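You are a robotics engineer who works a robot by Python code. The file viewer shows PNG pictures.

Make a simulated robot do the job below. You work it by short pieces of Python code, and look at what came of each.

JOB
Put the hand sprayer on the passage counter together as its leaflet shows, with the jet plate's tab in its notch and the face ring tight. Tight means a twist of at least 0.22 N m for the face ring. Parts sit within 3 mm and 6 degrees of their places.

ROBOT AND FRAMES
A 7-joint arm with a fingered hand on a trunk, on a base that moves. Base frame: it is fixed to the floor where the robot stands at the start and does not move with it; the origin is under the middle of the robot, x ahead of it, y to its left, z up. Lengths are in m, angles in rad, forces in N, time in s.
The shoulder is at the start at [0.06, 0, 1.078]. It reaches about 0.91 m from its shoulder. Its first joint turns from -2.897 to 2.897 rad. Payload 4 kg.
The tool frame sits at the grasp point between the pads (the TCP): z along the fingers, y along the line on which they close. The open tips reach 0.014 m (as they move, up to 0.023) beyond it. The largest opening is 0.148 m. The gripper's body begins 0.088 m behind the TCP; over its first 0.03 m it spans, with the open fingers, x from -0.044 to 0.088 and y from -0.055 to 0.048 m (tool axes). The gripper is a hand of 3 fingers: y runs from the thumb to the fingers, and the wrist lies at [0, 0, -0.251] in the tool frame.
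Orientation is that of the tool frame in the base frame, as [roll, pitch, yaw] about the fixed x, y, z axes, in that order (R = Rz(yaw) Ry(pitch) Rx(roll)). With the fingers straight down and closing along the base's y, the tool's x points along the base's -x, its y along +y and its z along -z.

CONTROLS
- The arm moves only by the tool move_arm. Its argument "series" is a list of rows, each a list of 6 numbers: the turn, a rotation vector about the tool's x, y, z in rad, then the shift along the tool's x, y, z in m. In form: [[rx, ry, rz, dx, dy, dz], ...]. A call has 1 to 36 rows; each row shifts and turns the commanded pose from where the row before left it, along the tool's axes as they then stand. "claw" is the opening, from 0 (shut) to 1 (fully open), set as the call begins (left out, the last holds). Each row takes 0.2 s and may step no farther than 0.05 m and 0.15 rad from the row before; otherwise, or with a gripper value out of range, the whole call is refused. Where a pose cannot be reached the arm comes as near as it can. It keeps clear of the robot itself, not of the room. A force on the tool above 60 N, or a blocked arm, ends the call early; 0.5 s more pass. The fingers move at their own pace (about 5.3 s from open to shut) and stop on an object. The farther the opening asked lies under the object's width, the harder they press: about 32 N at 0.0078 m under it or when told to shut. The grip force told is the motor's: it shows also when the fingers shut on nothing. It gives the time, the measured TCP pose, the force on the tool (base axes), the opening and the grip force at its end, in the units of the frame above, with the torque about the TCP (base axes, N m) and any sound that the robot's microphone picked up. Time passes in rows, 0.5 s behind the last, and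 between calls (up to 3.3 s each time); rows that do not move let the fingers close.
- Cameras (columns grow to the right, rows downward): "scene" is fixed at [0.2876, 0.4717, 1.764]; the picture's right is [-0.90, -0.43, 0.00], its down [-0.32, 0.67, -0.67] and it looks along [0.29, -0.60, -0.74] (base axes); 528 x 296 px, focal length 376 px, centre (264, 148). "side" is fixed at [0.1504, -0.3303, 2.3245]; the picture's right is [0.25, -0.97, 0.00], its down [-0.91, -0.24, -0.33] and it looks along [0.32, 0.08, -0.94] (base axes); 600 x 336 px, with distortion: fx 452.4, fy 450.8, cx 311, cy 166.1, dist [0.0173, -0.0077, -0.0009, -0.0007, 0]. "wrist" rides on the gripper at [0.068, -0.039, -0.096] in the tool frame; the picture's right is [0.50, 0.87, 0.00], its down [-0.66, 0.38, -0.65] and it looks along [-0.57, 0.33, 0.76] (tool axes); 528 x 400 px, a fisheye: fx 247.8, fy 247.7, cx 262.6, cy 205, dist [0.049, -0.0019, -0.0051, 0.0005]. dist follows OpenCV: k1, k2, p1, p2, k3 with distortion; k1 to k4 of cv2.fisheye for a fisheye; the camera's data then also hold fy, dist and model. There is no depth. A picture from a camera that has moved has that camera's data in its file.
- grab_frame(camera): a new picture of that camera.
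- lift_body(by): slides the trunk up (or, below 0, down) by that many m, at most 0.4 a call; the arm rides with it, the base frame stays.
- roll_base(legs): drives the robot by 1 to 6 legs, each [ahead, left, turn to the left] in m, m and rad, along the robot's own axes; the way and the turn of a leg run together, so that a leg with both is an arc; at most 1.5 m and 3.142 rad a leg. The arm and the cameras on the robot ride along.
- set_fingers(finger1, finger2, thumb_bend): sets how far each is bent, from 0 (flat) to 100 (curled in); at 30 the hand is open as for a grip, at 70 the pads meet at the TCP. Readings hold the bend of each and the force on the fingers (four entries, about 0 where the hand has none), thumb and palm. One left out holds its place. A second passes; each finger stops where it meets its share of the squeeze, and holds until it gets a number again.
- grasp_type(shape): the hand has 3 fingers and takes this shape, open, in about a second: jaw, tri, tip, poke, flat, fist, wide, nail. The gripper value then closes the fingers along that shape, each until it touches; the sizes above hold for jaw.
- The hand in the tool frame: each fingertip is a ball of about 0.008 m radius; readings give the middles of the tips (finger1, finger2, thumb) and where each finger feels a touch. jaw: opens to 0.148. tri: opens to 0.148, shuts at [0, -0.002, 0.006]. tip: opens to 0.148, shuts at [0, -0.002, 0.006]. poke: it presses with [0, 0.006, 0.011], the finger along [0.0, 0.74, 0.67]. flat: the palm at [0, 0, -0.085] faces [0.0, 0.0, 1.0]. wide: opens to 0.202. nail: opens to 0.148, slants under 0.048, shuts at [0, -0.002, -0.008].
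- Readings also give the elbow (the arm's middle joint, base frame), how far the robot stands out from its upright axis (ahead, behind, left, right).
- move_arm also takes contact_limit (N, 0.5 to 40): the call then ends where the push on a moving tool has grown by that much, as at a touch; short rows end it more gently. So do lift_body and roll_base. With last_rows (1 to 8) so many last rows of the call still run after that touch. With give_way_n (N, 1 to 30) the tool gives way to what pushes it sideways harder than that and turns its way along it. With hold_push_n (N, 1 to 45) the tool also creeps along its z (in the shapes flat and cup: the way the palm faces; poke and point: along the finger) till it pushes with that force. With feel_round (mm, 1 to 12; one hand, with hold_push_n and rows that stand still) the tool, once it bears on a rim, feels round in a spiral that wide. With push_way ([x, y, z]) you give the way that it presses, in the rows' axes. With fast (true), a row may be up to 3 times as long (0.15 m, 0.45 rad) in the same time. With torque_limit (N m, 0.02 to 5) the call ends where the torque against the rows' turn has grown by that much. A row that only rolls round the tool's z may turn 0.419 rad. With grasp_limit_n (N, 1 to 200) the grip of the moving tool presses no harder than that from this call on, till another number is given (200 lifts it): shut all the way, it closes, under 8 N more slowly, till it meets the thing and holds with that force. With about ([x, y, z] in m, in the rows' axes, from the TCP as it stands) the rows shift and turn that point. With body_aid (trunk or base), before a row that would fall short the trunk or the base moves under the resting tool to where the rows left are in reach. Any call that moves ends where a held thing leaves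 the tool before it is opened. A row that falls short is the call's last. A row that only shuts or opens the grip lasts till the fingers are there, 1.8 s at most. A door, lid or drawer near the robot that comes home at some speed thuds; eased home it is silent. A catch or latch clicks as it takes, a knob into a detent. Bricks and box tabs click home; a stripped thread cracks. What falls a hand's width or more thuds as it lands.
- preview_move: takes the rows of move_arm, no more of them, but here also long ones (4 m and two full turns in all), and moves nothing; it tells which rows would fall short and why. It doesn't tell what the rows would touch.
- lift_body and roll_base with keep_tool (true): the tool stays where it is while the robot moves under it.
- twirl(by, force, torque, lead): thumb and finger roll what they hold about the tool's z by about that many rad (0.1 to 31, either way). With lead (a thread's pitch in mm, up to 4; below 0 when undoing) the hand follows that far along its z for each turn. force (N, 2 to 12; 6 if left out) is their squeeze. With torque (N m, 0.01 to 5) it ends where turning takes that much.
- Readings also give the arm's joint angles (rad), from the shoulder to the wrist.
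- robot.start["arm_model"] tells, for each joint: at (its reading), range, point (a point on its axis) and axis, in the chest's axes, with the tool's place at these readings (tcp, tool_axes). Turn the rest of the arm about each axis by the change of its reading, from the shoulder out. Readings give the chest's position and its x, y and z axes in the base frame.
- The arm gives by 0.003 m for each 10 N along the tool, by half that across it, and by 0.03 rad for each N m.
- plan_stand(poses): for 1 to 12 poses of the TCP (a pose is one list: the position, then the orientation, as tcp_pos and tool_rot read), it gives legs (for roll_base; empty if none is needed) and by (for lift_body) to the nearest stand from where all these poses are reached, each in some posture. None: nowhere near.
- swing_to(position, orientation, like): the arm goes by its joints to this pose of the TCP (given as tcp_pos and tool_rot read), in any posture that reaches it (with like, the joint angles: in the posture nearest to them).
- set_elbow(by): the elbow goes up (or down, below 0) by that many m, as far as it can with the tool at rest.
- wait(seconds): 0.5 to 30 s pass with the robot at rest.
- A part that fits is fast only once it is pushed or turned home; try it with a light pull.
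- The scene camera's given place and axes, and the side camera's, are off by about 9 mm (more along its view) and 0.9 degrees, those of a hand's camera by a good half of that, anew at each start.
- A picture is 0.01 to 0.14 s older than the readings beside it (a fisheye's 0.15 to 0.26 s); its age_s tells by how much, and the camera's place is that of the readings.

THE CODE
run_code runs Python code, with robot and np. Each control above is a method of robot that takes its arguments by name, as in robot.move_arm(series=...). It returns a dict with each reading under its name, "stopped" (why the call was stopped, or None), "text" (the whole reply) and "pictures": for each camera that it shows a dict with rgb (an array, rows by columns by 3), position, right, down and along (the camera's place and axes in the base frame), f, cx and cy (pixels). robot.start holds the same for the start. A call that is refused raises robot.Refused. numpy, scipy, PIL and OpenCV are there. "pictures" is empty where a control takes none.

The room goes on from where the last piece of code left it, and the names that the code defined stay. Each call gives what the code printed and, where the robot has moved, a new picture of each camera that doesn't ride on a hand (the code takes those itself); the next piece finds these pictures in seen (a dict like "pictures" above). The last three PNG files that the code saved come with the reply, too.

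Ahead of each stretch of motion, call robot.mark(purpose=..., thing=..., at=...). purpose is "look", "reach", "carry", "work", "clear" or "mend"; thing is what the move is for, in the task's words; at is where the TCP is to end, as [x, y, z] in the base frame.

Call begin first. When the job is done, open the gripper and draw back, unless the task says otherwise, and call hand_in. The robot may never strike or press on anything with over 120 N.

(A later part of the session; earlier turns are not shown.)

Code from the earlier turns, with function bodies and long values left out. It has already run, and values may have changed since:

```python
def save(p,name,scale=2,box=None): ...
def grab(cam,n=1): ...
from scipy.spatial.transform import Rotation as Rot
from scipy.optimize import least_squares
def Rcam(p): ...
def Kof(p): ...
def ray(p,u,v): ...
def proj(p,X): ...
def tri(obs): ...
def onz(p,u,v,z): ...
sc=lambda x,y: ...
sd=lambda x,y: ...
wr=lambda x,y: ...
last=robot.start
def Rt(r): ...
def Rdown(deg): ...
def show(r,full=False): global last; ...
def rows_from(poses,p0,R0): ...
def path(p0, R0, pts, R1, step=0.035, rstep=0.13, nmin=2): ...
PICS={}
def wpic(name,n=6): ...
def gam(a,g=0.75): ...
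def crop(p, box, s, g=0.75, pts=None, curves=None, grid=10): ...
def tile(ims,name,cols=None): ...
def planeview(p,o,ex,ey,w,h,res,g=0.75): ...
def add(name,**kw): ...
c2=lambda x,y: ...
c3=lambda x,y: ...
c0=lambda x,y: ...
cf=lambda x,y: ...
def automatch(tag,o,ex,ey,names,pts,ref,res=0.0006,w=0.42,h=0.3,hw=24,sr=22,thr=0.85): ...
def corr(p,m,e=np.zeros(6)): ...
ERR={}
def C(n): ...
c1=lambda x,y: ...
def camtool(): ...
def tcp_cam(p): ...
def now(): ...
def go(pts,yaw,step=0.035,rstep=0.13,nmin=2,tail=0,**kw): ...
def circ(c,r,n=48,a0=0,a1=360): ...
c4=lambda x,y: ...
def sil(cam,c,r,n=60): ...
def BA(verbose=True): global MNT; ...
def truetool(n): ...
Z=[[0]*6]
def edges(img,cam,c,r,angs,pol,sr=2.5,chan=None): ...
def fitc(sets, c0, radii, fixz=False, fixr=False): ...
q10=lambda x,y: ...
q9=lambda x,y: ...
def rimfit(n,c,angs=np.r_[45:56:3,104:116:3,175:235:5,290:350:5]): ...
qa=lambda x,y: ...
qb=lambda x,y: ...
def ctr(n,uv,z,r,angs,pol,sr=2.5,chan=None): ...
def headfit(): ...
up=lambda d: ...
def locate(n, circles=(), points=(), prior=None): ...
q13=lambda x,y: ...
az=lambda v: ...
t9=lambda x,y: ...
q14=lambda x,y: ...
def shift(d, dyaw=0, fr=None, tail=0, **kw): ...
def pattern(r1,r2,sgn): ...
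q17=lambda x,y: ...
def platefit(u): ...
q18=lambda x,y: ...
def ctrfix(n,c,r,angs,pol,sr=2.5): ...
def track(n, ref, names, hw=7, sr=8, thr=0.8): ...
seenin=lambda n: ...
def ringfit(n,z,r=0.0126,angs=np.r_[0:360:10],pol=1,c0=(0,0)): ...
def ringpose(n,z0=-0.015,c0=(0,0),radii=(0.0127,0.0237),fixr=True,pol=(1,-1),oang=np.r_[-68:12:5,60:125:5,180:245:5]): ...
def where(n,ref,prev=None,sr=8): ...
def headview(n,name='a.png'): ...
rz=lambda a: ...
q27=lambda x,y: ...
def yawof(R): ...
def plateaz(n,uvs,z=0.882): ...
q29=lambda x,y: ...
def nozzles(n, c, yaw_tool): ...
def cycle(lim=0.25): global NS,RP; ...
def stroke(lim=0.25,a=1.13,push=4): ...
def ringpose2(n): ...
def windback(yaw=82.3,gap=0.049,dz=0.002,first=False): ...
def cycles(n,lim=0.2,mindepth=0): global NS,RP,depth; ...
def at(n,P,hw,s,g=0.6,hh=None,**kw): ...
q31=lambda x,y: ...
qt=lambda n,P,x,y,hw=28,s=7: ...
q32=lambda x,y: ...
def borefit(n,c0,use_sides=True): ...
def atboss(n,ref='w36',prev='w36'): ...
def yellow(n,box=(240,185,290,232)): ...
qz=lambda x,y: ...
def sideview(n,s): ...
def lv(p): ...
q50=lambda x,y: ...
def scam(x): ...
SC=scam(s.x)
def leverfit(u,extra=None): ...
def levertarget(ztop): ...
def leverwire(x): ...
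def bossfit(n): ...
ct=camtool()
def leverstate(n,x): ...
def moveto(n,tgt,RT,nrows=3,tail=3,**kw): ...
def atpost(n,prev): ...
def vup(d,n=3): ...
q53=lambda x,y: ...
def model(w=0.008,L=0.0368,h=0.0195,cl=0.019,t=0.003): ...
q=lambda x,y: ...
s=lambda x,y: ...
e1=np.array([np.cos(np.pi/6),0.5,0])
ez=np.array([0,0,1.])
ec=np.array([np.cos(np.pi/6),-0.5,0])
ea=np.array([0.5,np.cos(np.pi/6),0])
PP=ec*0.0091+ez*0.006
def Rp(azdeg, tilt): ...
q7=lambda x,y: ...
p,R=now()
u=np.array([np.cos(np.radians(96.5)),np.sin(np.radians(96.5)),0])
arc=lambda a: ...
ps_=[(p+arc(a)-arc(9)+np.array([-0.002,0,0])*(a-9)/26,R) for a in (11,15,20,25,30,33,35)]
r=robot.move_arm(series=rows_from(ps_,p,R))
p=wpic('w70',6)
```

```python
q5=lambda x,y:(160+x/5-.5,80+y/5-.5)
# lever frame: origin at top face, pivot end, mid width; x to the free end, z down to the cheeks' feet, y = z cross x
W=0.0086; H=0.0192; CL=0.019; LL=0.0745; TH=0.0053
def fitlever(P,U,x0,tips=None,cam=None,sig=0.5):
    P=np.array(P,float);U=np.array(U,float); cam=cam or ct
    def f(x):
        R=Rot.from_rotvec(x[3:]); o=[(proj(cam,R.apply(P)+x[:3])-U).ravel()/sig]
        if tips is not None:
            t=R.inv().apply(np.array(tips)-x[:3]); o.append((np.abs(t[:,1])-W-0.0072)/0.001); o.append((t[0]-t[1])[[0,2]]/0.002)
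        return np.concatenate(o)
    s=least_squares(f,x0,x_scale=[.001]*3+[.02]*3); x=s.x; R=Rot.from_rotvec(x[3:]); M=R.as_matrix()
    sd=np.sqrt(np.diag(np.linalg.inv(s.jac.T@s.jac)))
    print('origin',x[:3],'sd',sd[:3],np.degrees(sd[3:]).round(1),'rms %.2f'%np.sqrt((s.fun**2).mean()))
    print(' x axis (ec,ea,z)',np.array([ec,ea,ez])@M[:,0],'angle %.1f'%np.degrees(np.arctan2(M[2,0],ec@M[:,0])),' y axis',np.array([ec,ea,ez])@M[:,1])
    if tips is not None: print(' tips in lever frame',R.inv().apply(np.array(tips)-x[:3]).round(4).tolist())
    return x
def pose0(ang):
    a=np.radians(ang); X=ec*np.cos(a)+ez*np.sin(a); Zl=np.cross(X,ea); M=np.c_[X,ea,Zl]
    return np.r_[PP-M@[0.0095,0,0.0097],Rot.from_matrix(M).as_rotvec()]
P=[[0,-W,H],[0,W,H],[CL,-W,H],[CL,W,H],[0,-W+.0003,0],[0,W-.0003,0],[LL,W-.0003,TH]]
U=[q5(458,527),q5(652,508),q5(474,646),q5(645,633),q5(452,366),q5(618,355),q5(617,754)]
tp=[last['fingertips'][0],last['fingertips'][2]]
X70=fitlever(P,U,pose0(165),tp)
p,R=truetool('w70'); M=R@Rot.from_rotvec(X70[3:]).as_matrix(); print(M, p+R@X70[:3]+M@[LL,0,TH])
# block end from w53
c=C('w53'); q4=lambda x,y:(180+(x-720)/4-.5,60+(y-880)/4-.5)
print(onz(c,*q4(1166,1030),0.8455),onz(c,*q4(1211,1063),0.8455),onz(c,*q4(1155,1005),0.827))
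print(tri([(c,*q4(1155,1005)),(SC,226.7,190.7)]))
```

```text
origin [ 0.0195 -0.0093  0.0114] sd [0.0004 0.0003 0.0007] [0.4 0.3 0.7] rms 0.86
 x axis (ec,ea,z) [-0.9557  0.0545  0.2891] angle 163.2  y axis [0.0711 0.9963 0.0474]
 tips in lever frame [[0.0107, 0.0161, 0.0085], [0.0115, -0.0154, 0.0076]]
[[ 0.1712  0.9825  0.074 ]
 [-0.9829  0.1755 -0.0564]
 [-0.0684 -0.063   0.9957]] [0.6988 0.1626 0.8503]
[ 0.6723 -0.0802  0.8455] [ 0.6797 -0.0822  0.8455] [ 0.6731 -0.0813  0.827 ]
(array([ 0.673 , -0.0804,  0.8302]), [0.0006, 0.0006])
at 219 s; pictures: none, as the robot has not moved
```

```python
u80=np.array([np.cos(np.radians(79.9)),np.sin(np.radians(79.9)),0]); v80=np.cross(u80,ez)
def Mlev(theta):
    # theta: 0 = upright and level, 90 = hanging, 180 = upside down
    a=np.radians(theta); X=u80*np.cos(a)-ez*np.sin(a); return np.c_[X,v80,np.cross(X,v80)]
def handfor(X,theta,pl,Pw):
    Ml=Rot.from_rotvec(X[3:]).as_matrix(); R=Mlev(theta)@Ml.T
    return np.array(Pw)-R@(X[:3]+Ml@np.array(pl)),R
KB=np.array([0.6762,-0.0813,0.8455])
tgt,RT=handfor(X70,138,[LL,0,TH],KB+u80*0.005-ez*0.0065)
print(tgt,RT[:,2])
p0,R0=now()
ps_=path(p0,R0,[[0.668,0.21,0.905],[0.66,0.10,0.905],tgt+u80*0.05+ez*0.008,tgt],RT,step=0.028)
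for a,b in ps_:
    fe=a+b@(X70[:3]+Rot.from_rotvec(X70[3:]).apply([LL,0,0])); print(a.round(3),'free',fe.round(3),'DIP1',(a+b@(e1*0.036-ez*0.013)).round(3))
rows=rows_from(ps_,p0,R0); print(robot.preview_move(series=rows)['text'])
```

```text
[ 0.6795 -0.0414  0.886 ] [ 0.1212  0.41   -0.904 ]
[0.683 0.215 0.873] free [0.695 0.161 0.851] DIP1 [0.712 0.238 0.883]
[0.678 0.202 0.884] free [0.688 0.148 0.86 ] DIP1 [0.707 0.224 0.895]
[0.673 0.176 0.893] free [0.682 0.124 0.865] DIP1 [0.703 0.197 0.905]
[0.671 0.149 0.897] free [0.678 0.099 0.865] DIP1 [0.702 0.168 0.91 ]
[0.671 0.122 0.898] free [0.677 0.073 0.864] DIP1 [0.703 0.138 0.913]
[0.672 0.094 0.899] free [0.676 0.048 0.861] DIP1 [0.704 0.109 0.915]
[0.674 0.067 0.898] free [0.677 0.023 0.857] DIP1 [0.707 0.079 0.915]
[0.677 0.04  0.896] free [ 0.678 -0.001  0.852] DIP1 [0.709 0.05  0.914]
[0.679 0.013 0.893] free [ 0.679 -0.025  0.847] DIP1 [0.712 0.02  0.912]
[ 0.681 -0.014  0.89 ] free [ 0.68  -0.049  0.841] DIP1 [ 0.714 -0.01   0.909]
[ 0.681 -0.032  0.887] free [ 0.679 -0.065  0.837] DIP1 [ 0.713 -0.029  0.907]
[ 0.68  -0.041  0.886] free [ 0.678 -0.073  0.835] DIP1 [ 0.712 -0.039  0.906]
every row is in reach
fingertips at the last pose, as now bent (base frame): [[0.7, -0.034, 0.884], [0.673, -0.062, 0.869], [0.669, -0.029, 0.883]]
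at 219 s; pictures: scene, side
```

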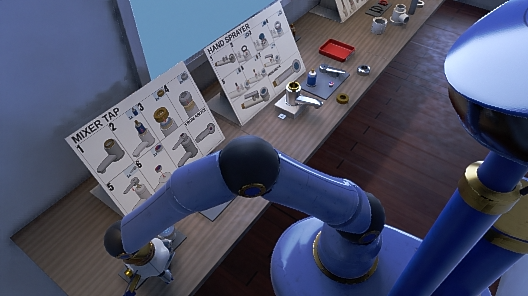

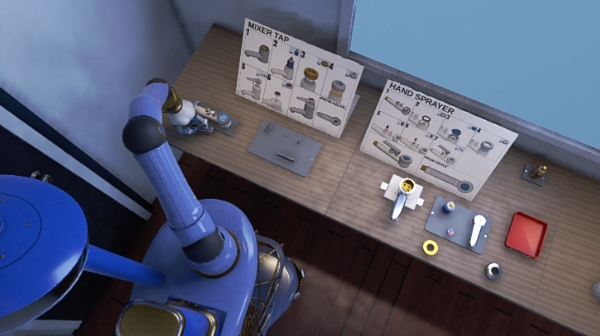

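```python
robot.mark(purpose='mend',thing='trigger lever',at=[float(x) for x in tgt])
r=robot.move_arm(series=rows+Z); show(r)
p=wpic('w71',6); ERR['w71']=np.zeros(6)
blk=np.array([KB+v80*.004,KB-v80*.004,KB+v80*.004-ez*.0185,KB-v80*.004-ez*.0185,KB+v80*.004-u80*.061,KB-v80*.004-u80*.061])
crop(p,(0,0,528,400),3,g=0.65,grid=20).save('a.png')
crop(p,(190,130,340,290),7,g=0.6,pts=proj(C('w71'),blk)).save('b.png')
```

```text
t 221.6 stop None | pos [0.6776, -0.0419, 0.8857] yaw 42.6 z [ 0.126  0.415 -0.901] | F [0.3, 1.0, -0.1] M [0.05, 0.02, 0.0] | gap 0.0158 gf 0.5 [1.4, 0.1, 0.0, 0.1, 1.5, 0.0]
   tips [[0.0181, 0.0113, 0.0071], [-0.0234, 0.0134, 0.0063], [0.0, -0.0145, 0.0067]] bend [63.0, 60.0, 67.0] q [0.4, 0.464, 0.014, 2.1, 0.679, 0.744, -0.147] {'touch': [[0.0139, 0.0047, 0.0053], None, [0.0047, -0.0092, 0.0077]], "joints allow a turn about the tool's z of": [3.491, -4.363]}
at 222 s; pictures: scene, side, a.png, b.png
```

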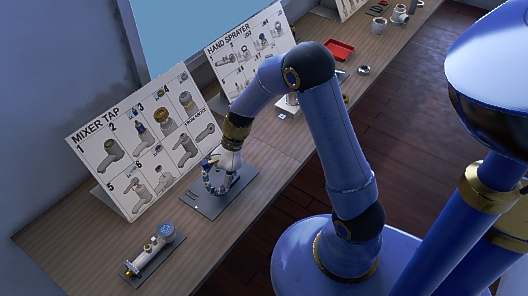

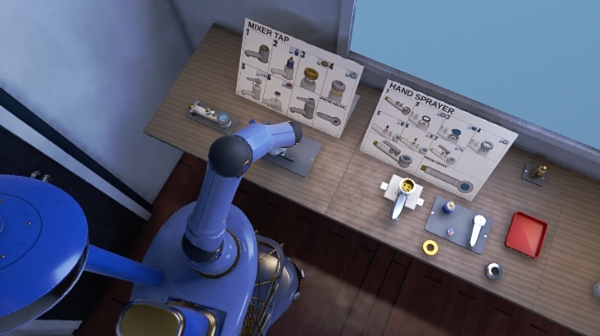

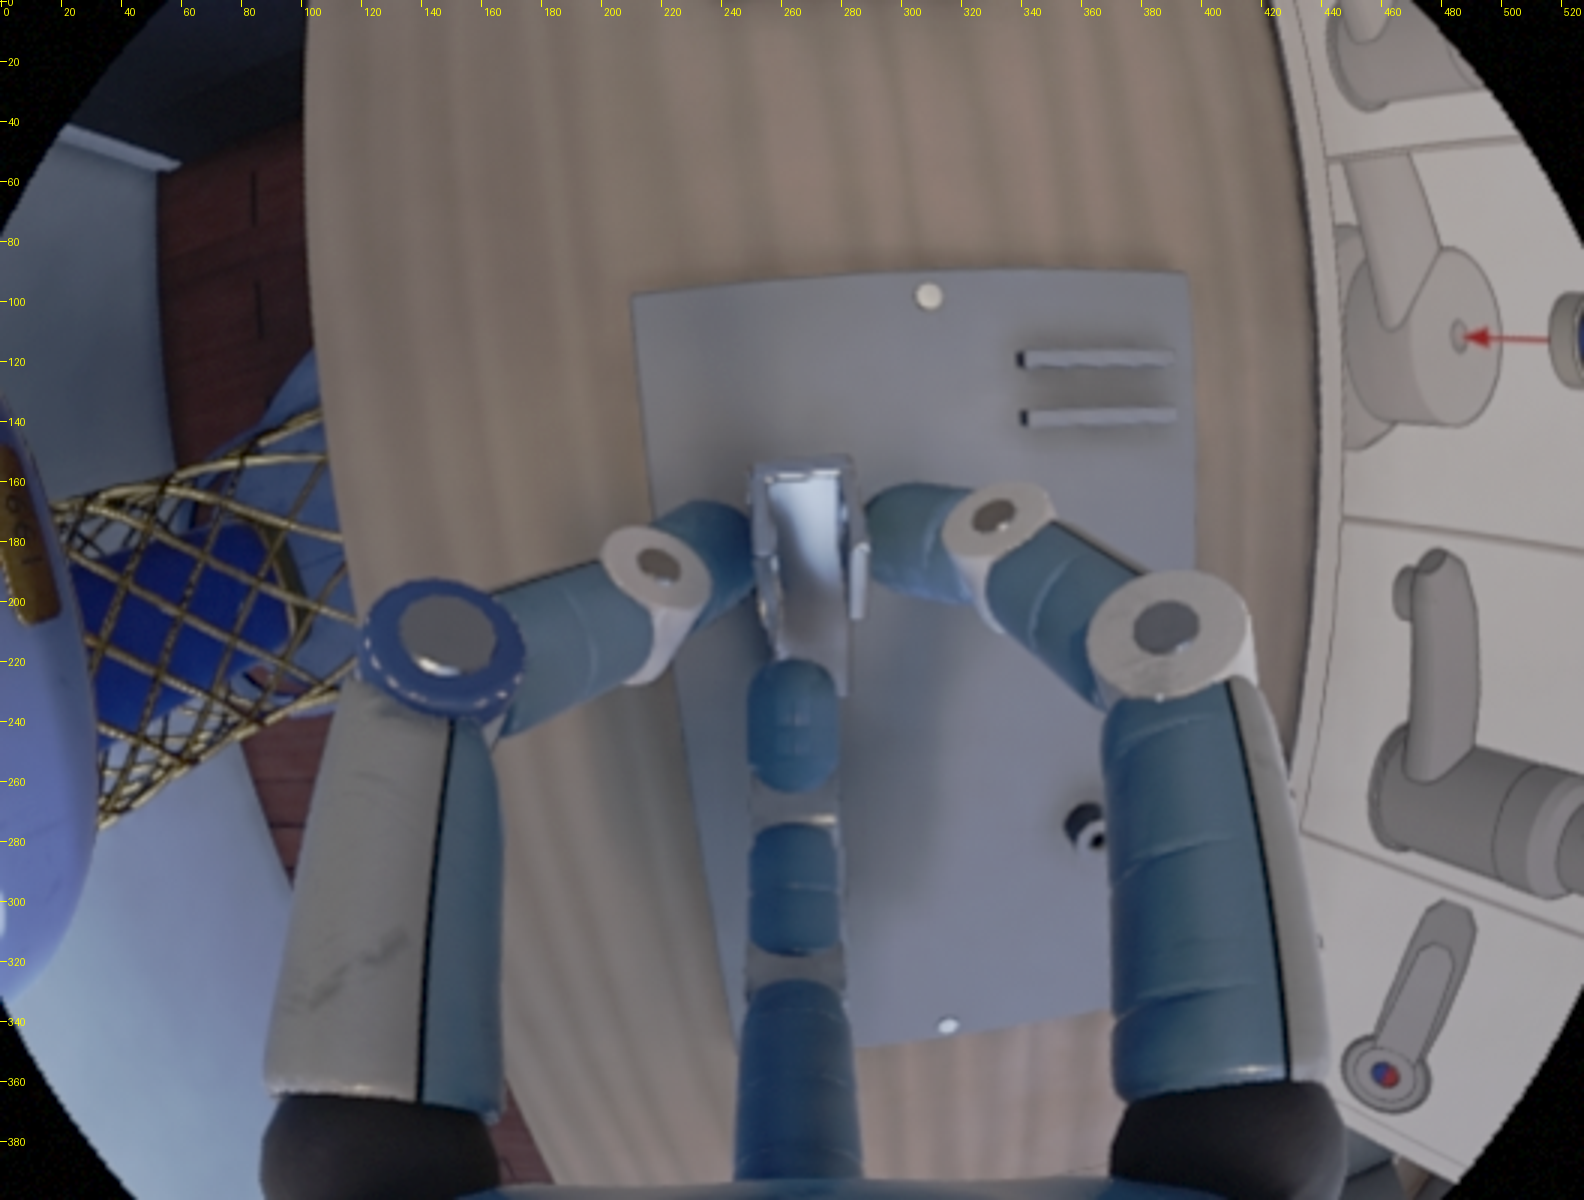

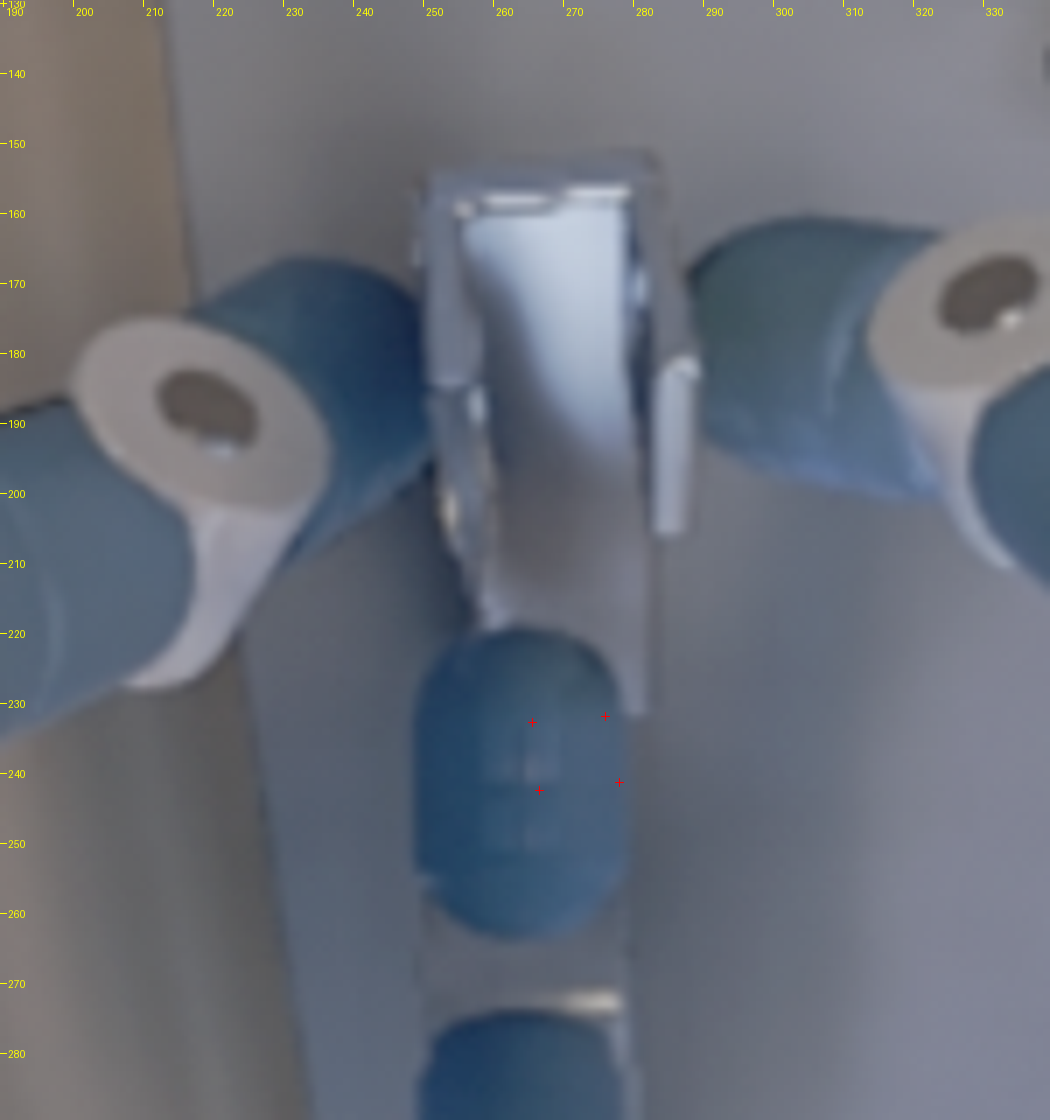

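```python
p,R=now()
Ml=Rot.from_rotvec(X70[3:]).as_matrix()
pin_t=X70[:3]+Ml@[0.011,0,0.008]
tipw=p+R@(X70[:3]+Ml@[LL,0,TH]); print('free edge rel block',np.array([u80,v80,ez])@(tipw-KB))
d_l=np.array([0.011-LL,0,0.008-TH])
ps_=[]
for th,fw,dz in ((138,0.003,-0.0085),(137,0.0015,-0.009),(133,0,-0.0075),(128,0,-0.007),(122,0,-0.0065),(116,0,-0.0065),(110,0,-0.0065),(105,0,-0.0065),(102,0,-0.0065)):
    pin=KB+u80*fw+ez*dz+Mlev(th)@d_l; ps_.append((pin-R@pin_t,R))
robot.mark(purpose='mend',thing='trigger lever',at=[float(x) for x in ps_[-1][0]])
r=robot.move_arm(series=rows_from(ps_,p,R)); show(r)
p=wpic('w72',6); ERR['w72']=np.zeros(6)
crop(p,(190,110,340,270),7,g=0.7,pts=proj(C('w72'),blk)).save('b.png')
```

```text
free edge rel block [ 0.0046 -0.0008 -0.0071]
t 223.8 stop None | pos [0.6727, -0.0801, 0.9051] yaw 42.6 z [ 0.126  0.412 -0.902] | F [0.3, 0.4, -1.6] M [0.01, -0.02, 0.03] | gap 0.0159 gf 0.9 [1.4, 0.0, 0.1, 0.1, 1.4, 0.1]
   tips [[0.0181, 0.0113, 0.0071], [-0.0234, 0.0134, 0.0063], [0.0, -0.0145, 0.0067]] bend [63.0, 60.0, 67.0] q [0.456, 0.443, -0.031, 2.046, 0.623, 0.843, -0.164] {'touch': [[0.0141, 0.005, 0.0071], None, [0.0032, -0.0095, 0.0058]], "joints allow a turn about the tool's z of": [3.491, -4.363]}
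at 224 s; pictures: scene, side, b.png
```

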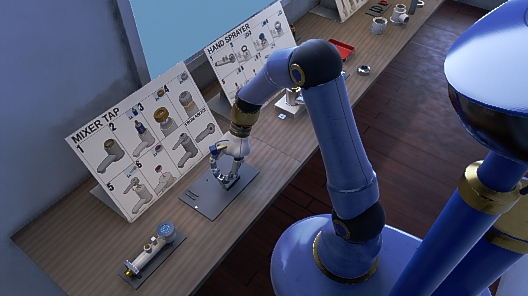

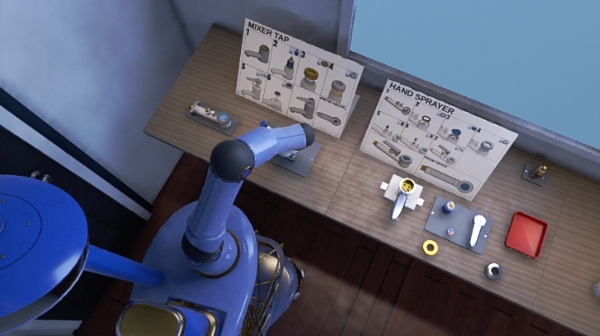

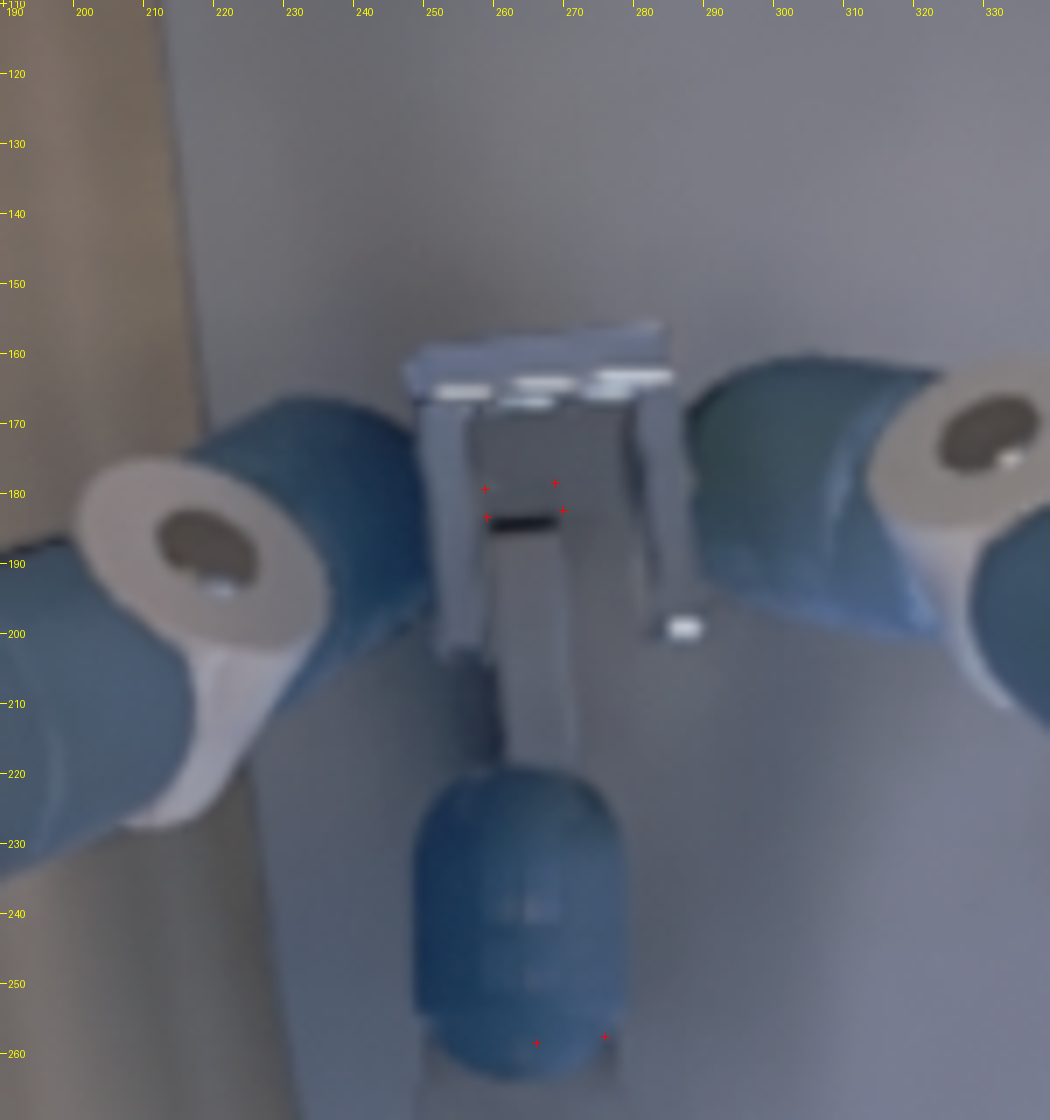

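```python
q7=lambda x,y,u0=190,v0=110:(u0+x/7-.5,v0+y/7-.5)
tp=[last['fingertips'][0],last['fingertips'][2]]
X72=fitlever([[0,-W,0],[0,W,0],[0,-W,H],[0,W,H],[LL,0,TH]],[q7(403,346),q7(670,321),q7(435,662),q7(706,640),q7(552,516)],pose0(127),tp,sig=0.7)
p,R=truetool('w72'); Ml=Rot.from_rotvec(X72[3:]).as_matrix()
print(np.array([u80,v80,ez])@(p+R@(X72[:3]+Ml@[LL,0,TH])-KB), np.array([u80,v80,ez])@R@Ml)
print(np.array([u80,v80,ez])@(onz(C('w72'),*q7(525,532),0.8455)-KB))
```

```text
origin [ 0.0223 -0.0115 -0.0006] sd [0.0006 0.0004 0.001 ] [0.6 0.4 0.8] rms 0.79
 x axis (ec,ea,z) [-0.6405  0.0345  0.7672] angle 129.9  y axis [0.0918 0.9953 0.0319]
 tips in lever frame [[0.0161, 0.0164, 0.0081], [0.0165, -0.0151, 0.0077]]
[-0.0004  0.0028  0.0001] [[-0.251   0.0129 -0.9679]
 [ 0.0302  0.9995  0.0055]
 [-0.9675  0.0278  0.2513]]
[-0.0019 -0.0002  0.    ]
at 224 s; pictures: none, as the robot has not moved
```

```python
wpic('w72',24)
def stretch(p,box,s,lo=None,hi=None,**kw):
    a=p['rgb'].astype(float); sub=a[box[1]:box[3],box[0]:box[2]]
    lo=np.percentile(sub,1) if lo is None else lo; hi=np.percentile(sub,98) if hi is None else hi
    q_=dict(p); q_['rgb']=np.clip((a-lo)/(hi-lo)*255,0,255).astype(np.uint8); return crop(q_,box,s,g=1,**kw)
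tile([stretch(PICS['w72'],(238,148,298,212),14,grid=5),stretch(PICS['w67'],(232,143,292,207),14,hi=110,grid=5)],'a.png')
ps=grab('scene',16); pd=grab('side',16)
def wire(X,n=None):
    L=[]
    def seg(a,b,k): t=np.linspace(0,1,k)[:,None]; L.append(np.array(a)*(1-t)+np.array(b)*t)
    for w in (-W,W):
        pr=[[0,w,0],[LL,w,0],[LL,w,TH],[CL,w,TH],[CL,w,H],[0,w,H],[0,w,0]]
        for a,b,k in zip(pr[:-1],pr[1:],(10,2,8,3,4,4)): seg(a,b,k)
    P=Rot.from_rotvec(X[3:]).apply(np.vstack(L))+X[:3]
    if n: p,R=truetool(n); P=P@R.T+p
    return P
u,v=proj(SC,KB+ez*0.02)[0].round().astype(int)
tile([crop(ps,(u-20,v-20,u+20,v+20),20,g=0.7),crop(ps,(u-20,v-20,u+20,v+20),20,g=0.7,curves=[proj(SC,wire(X72,'w72'))])],'b.png')
```

```text
at 224 s; pictures: a.png, b.png
```

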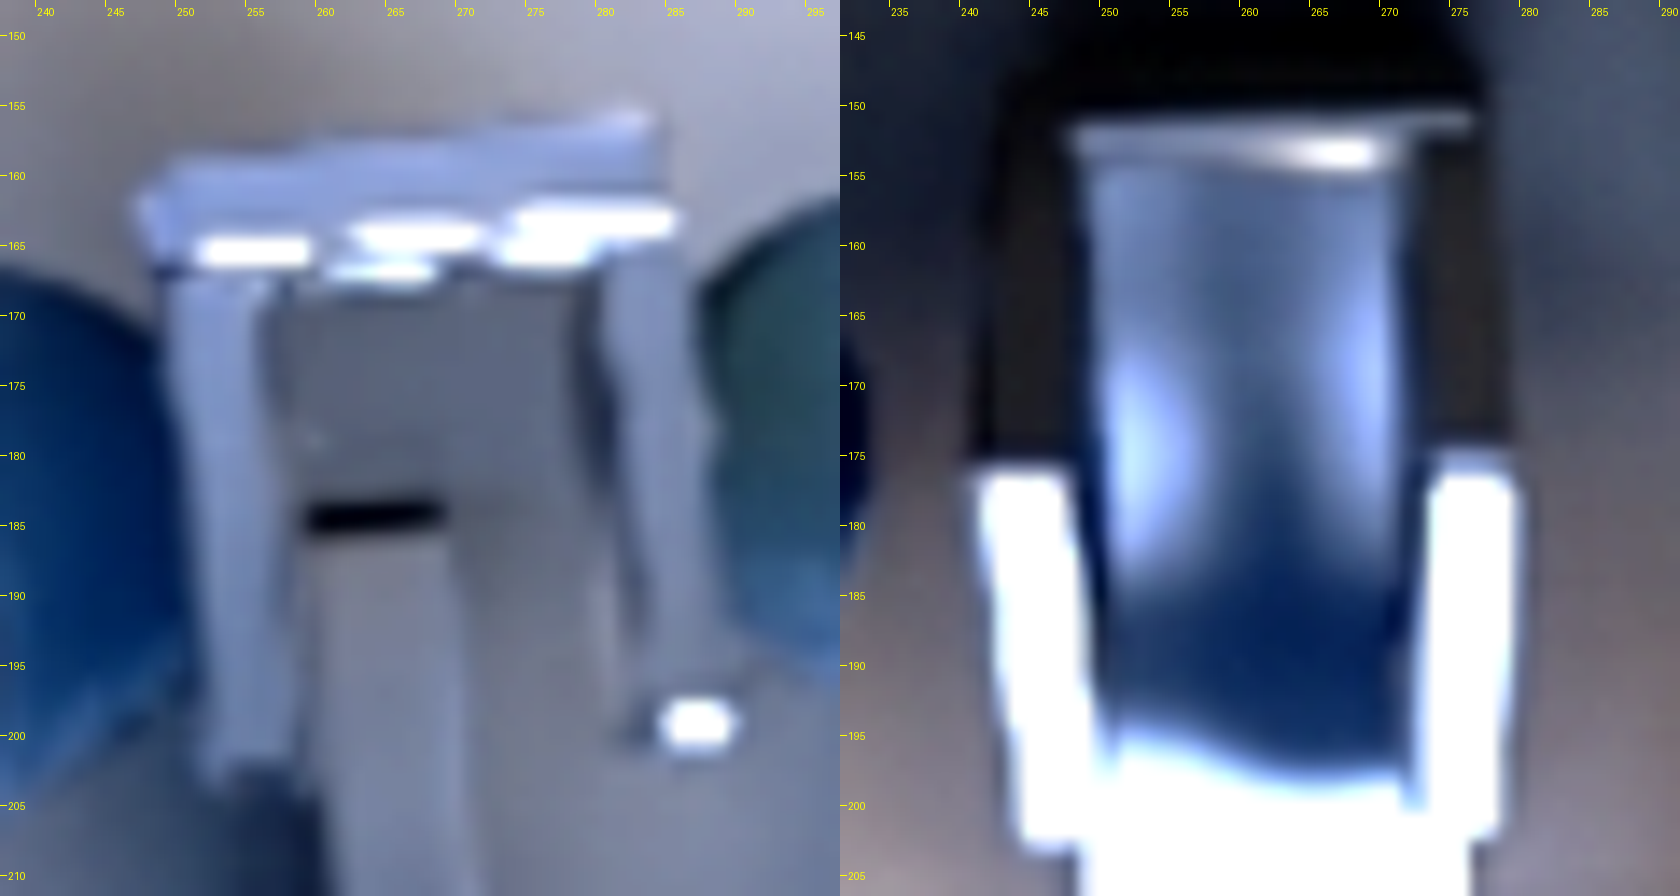

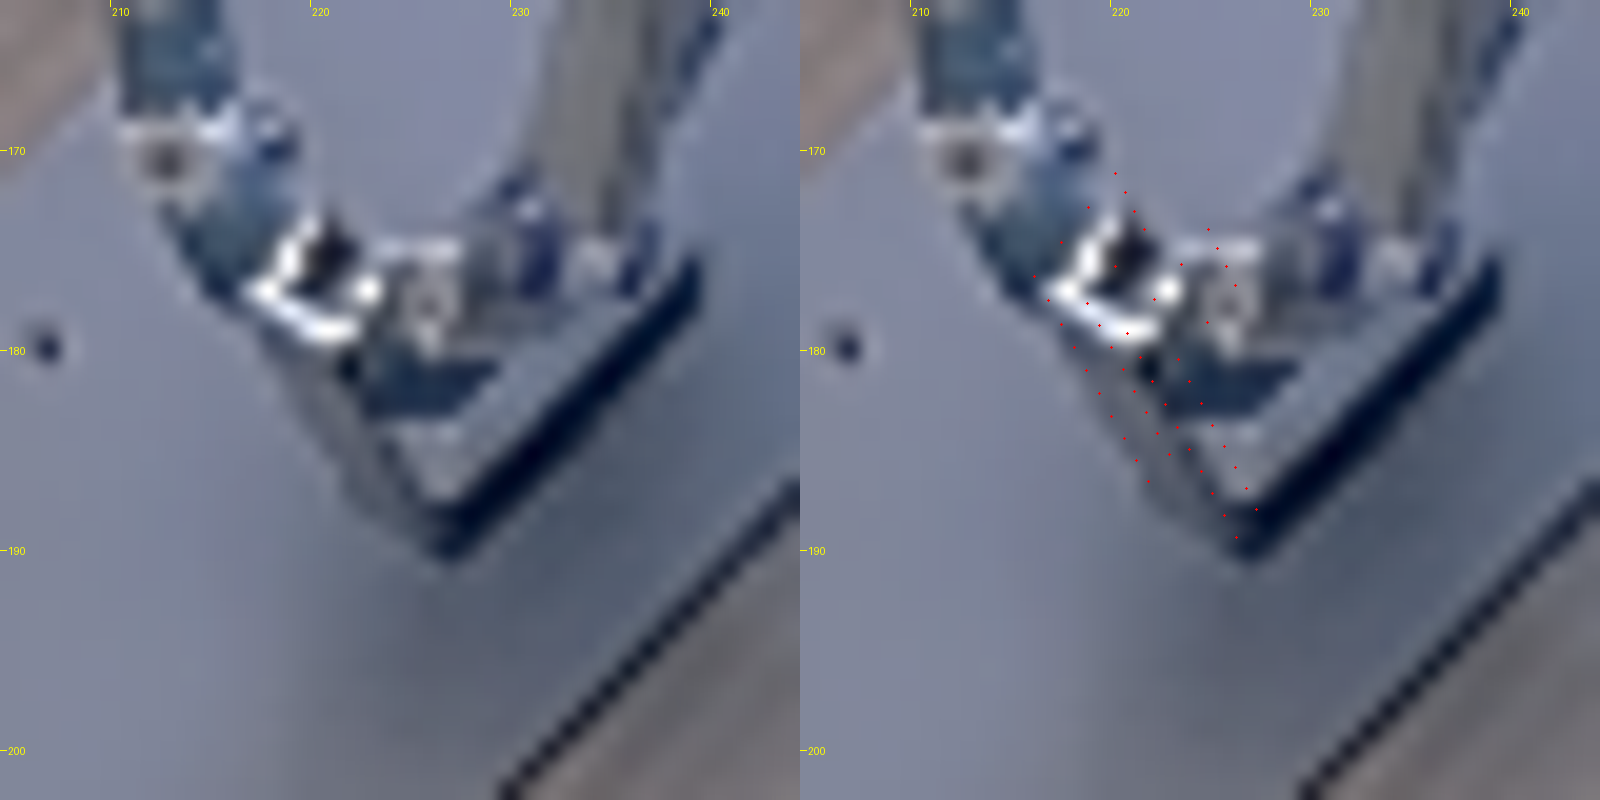

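```python
p,R=now()
tpn=np.array(tp); pin_t=tpn.mean(0)
KB2=KB-u80*0.0012
print('pinch rel block',np.array([u80,v80,ez])@(p+R@pin_t-KB2), 'model',np.array([u80,v80,ez])@(Mlev(102)@[0.011-LL,0,0.0027]-ez*0.0065))
v0=v80@(p+R@pin_t-KB2)
ths=[99,94,88,82,76,70,64,58,52,46,40,35,30,26,24,23]
ps_=[]
for th in ths:
    f=(102-th)/(102-23); ov=0.0075+0.003*f
    if th>90: pin=KB2-ez*ov+Mlev(th)@[0.0115-LL,0,0.003]
    else: pin=KB2+Mlev(th)@[0.0115-(LL-ov),0,0.003]
    pin=pin+v80*(v0+(-0.0005-v0)*min(1,2*f))
    Q=Rot.from_rotvec(-v80*np.radians(62)*f).as_matrix()@R
    ps_.append((pin-Q@pin_t,Q))
print(ps_[-1][0],ps_[-1][1][:,2],ps_[-1][1]@ec)
rows=rows_from(ps_,p,R); pv=robot.preview_move(series=rows)['text']; print(pv)
if pv.startswith('every row') and (ps_[-1][1]@ec)[2]<-0.5:
    robot.mark(purpose='mend',thing='trigger lever',at=[float(x) for x in ps_[-1][0]])
    r=robot.move_arm(series=rows); show(r)
    p=wpic('w73',8); ERR['w73']=np.zeros(6)
    crop(p,(170,60,370,260),6,g=0.7,pts=proj(C('w73'),blk)).save('b.png')
```

```text
pinch rel block [0.0126 0.0011 0.0571] model [ 0.0106 -0.      0.0562]
[ 0.6623 -0.1331  0.8736] [-0.0536 -0.5956 -0.8015] [ 0.2095  0.7781 -0.5922]
every row is in reach
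fingertips at the last pose, as now bent (base frame): [[0.681, -0.133, 0.863], [0.655, -0.157, 0.884], [0.65, -0.128, 0.863]]
t 227.3 stop None | pos [0.6618, -0.1333, 0.8743] yaw 40.3 z [-0.058 -0.594 -0.802] | F [0.6, 0.2, -0.1] M [0.02, 0.0, 0.0] | gap 0.0157 gf 1.2 [1.6, 0.0, 0.0, 0.1, 1.5, 0.1]
   tips [[0.0181, 0.0113, 0.0071], [-0.0234, 0.0134, 0.0063], [0.0001, -0.0141, 0.0051]] bend [63.0, 60.0, 67.0] q [-0.585, 0.668, -0.663, 2.1, -0.431, 0.613, 1.15] {'touch': [[0.0135, 0.0046, 0.0069], None, [0.0038, -0.0088, 0.0063]], "joints allow a turn about the tool's z of": [3.142, -4.712]}
at 227 s; pictures: scene, side, b.png
```

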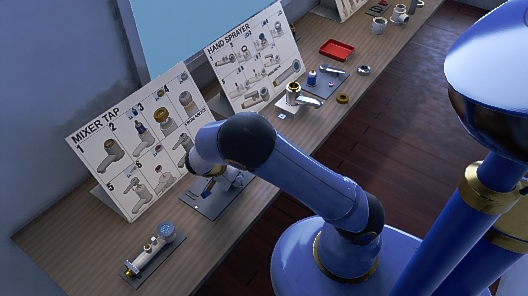

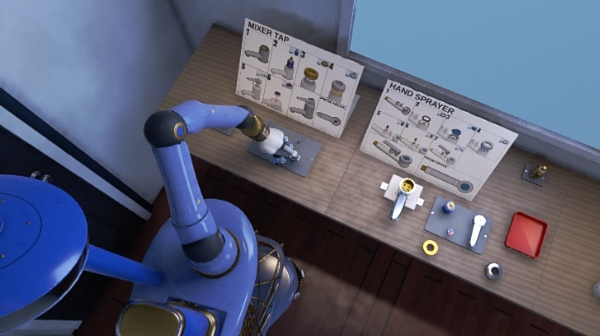

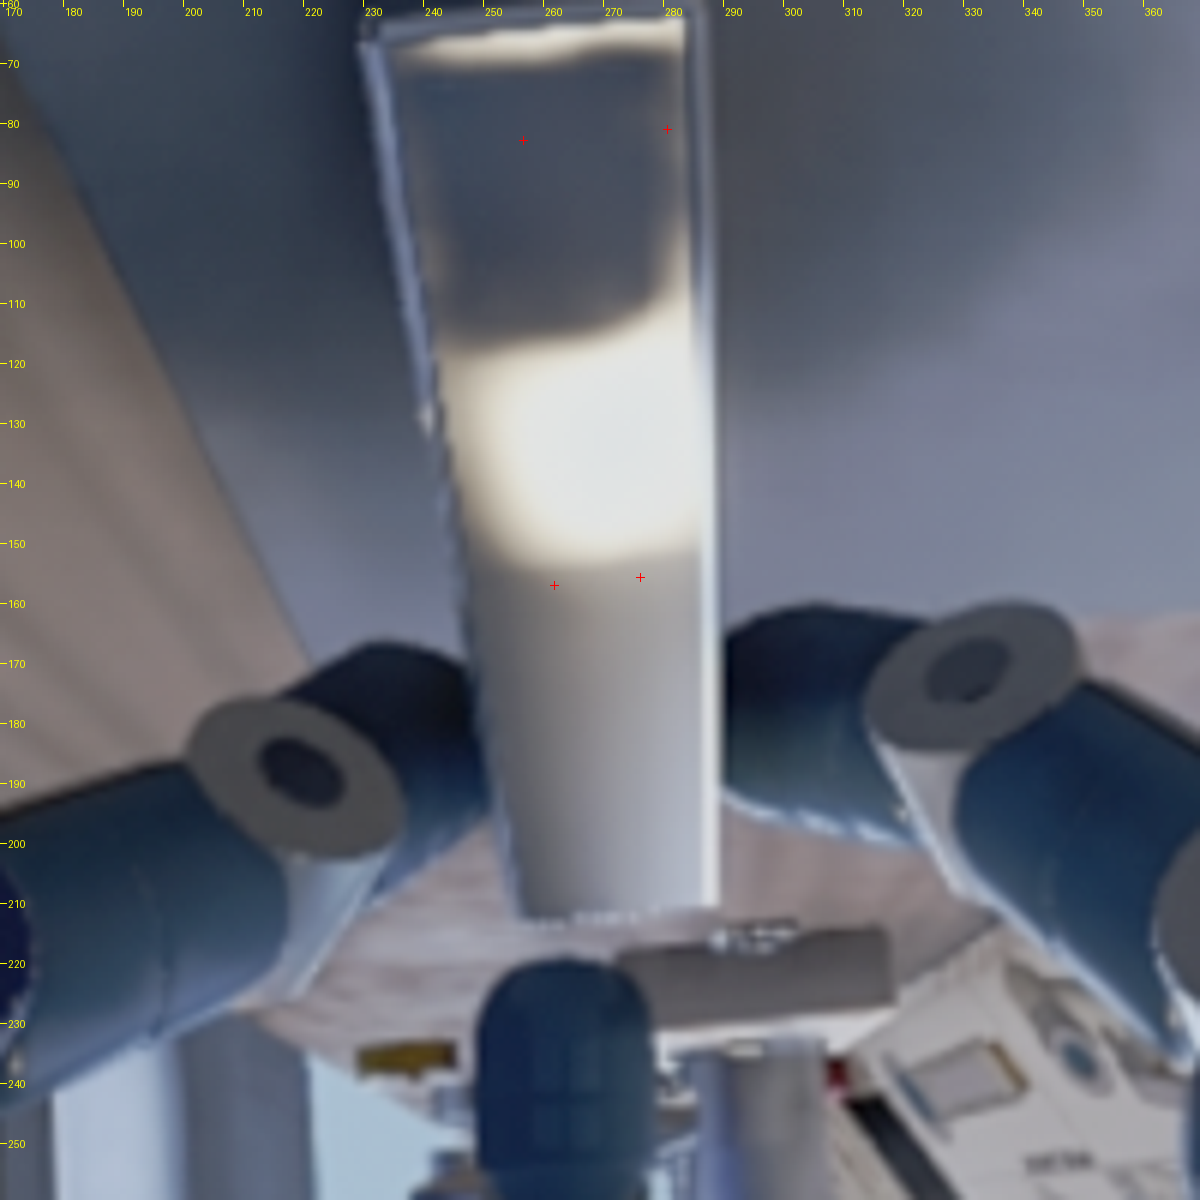

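```python
q6=lambda x,y,u0=170,v0=60:(u0+x/6-.5,v0+y/6-.5)
tp=[last['fingertips'][0],last['fingertips'][2]]
H=0.0198; WT=0.0080
TOP=[[0.0004,-WT,0.0002],[0.0004,WT,0.0002],[LL-0.0004,-WT,0.0002],[LL-0.0004,WT,0.0002]]
X73=fitlever(TOP,[q6(515,927),q6(714,910),q6(372,38),q6(697,10)],pose0(-14),tp,sig=0.7)
p0,R0=now()
pinw=p0+R0@np.mean(tp,0)
tgt,RT=handfor(X73,12,[0.011,0,0.009],pinw+[0.006,0.02,0.028])
robot.mark(purpose='mend',thing='trigger lever',at=[float(x) for x in tgt])
go([p0+ez*0.015,tgt],RT,step=0.014,grasp_limit_n=20)
r=robot.set_fingers(finger1=66.5,finger2=48); show(r)
p=wpic('w74',8); ERR['w74']=np.zeros(6)
crop(p,(170,40,370,240),6,g=0.7).save('b.png')
```

```text
origin [-0.0024  0.0063 -0.0031] sd [0.0004 0.0003 0.0005] [1.5 0.9 0.2] rms 0.47
 x axis (ec,ea,z) [ 0.977  -0.081  -0.1975] angle -11.4  y axis [0.086  0.9961 0.0172]
 tips in lever frame [[0.0117, 0.016, 0.0125], [0.0118, -0.0152, 0.011]]
t 228.6 stop None | pos [0.6692, -0.1149, 0.8979] yaw 43.0 z [-0.055 -0.39  -0.919] | F [-0.1, -0.3, -0.7] M [0.01, -0.02, 0.01] | gap 0.0154 gf 2.5 [2.7, 0.0, 0.0, 0.0, 2.6, 0.0]
   tips [[0.019, 0.0105, 0.0068], [-0.0234, 0.0134, 0.0063], [0.0, -0.0137, 0.0061]] bend [62.0, 60.0, 68.0] q [-0.394, 0.492, -0.525, 2.066, -0.267, 0.684, 0.915] {'touch': [[0.0148, 0.0059, 0.0075], None, [0.0036, -0.0087, 0.0075]], "joints allow a turn about the tool's z of": [3.316, -4.363]}
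t 229.9 stop None | pos [0.6695, -0.115, 0.8979] yaw 43.0 z [-0.055 -0.39  -0.919] | F [-1.1, 0.1, -0.4] M [0.04, 0.0, 0.01] | gap 0.0141 gf 5.6 [5.6, 0.0, 0.0, 0.0, 5.7, 0.0]
   tips [[0.0138, 0.0093, 0.0068], [-0.0414, 0.0245, 0.0059], [0.0, -0.016, 0.0061]] bend [65.0, 48.0, 67.0] q [-0.393, 0.494, -0.525, 2.065, -0.267, 0.684, 0.913] {'mean force': [0.03, -0.15, -0.16], 'touch': [[0.0113, 0.0036, 0.0074], None, [0.0034, -0.0105, 0.0071]]}
at 230 s; pictures: scene, side, b.png
```

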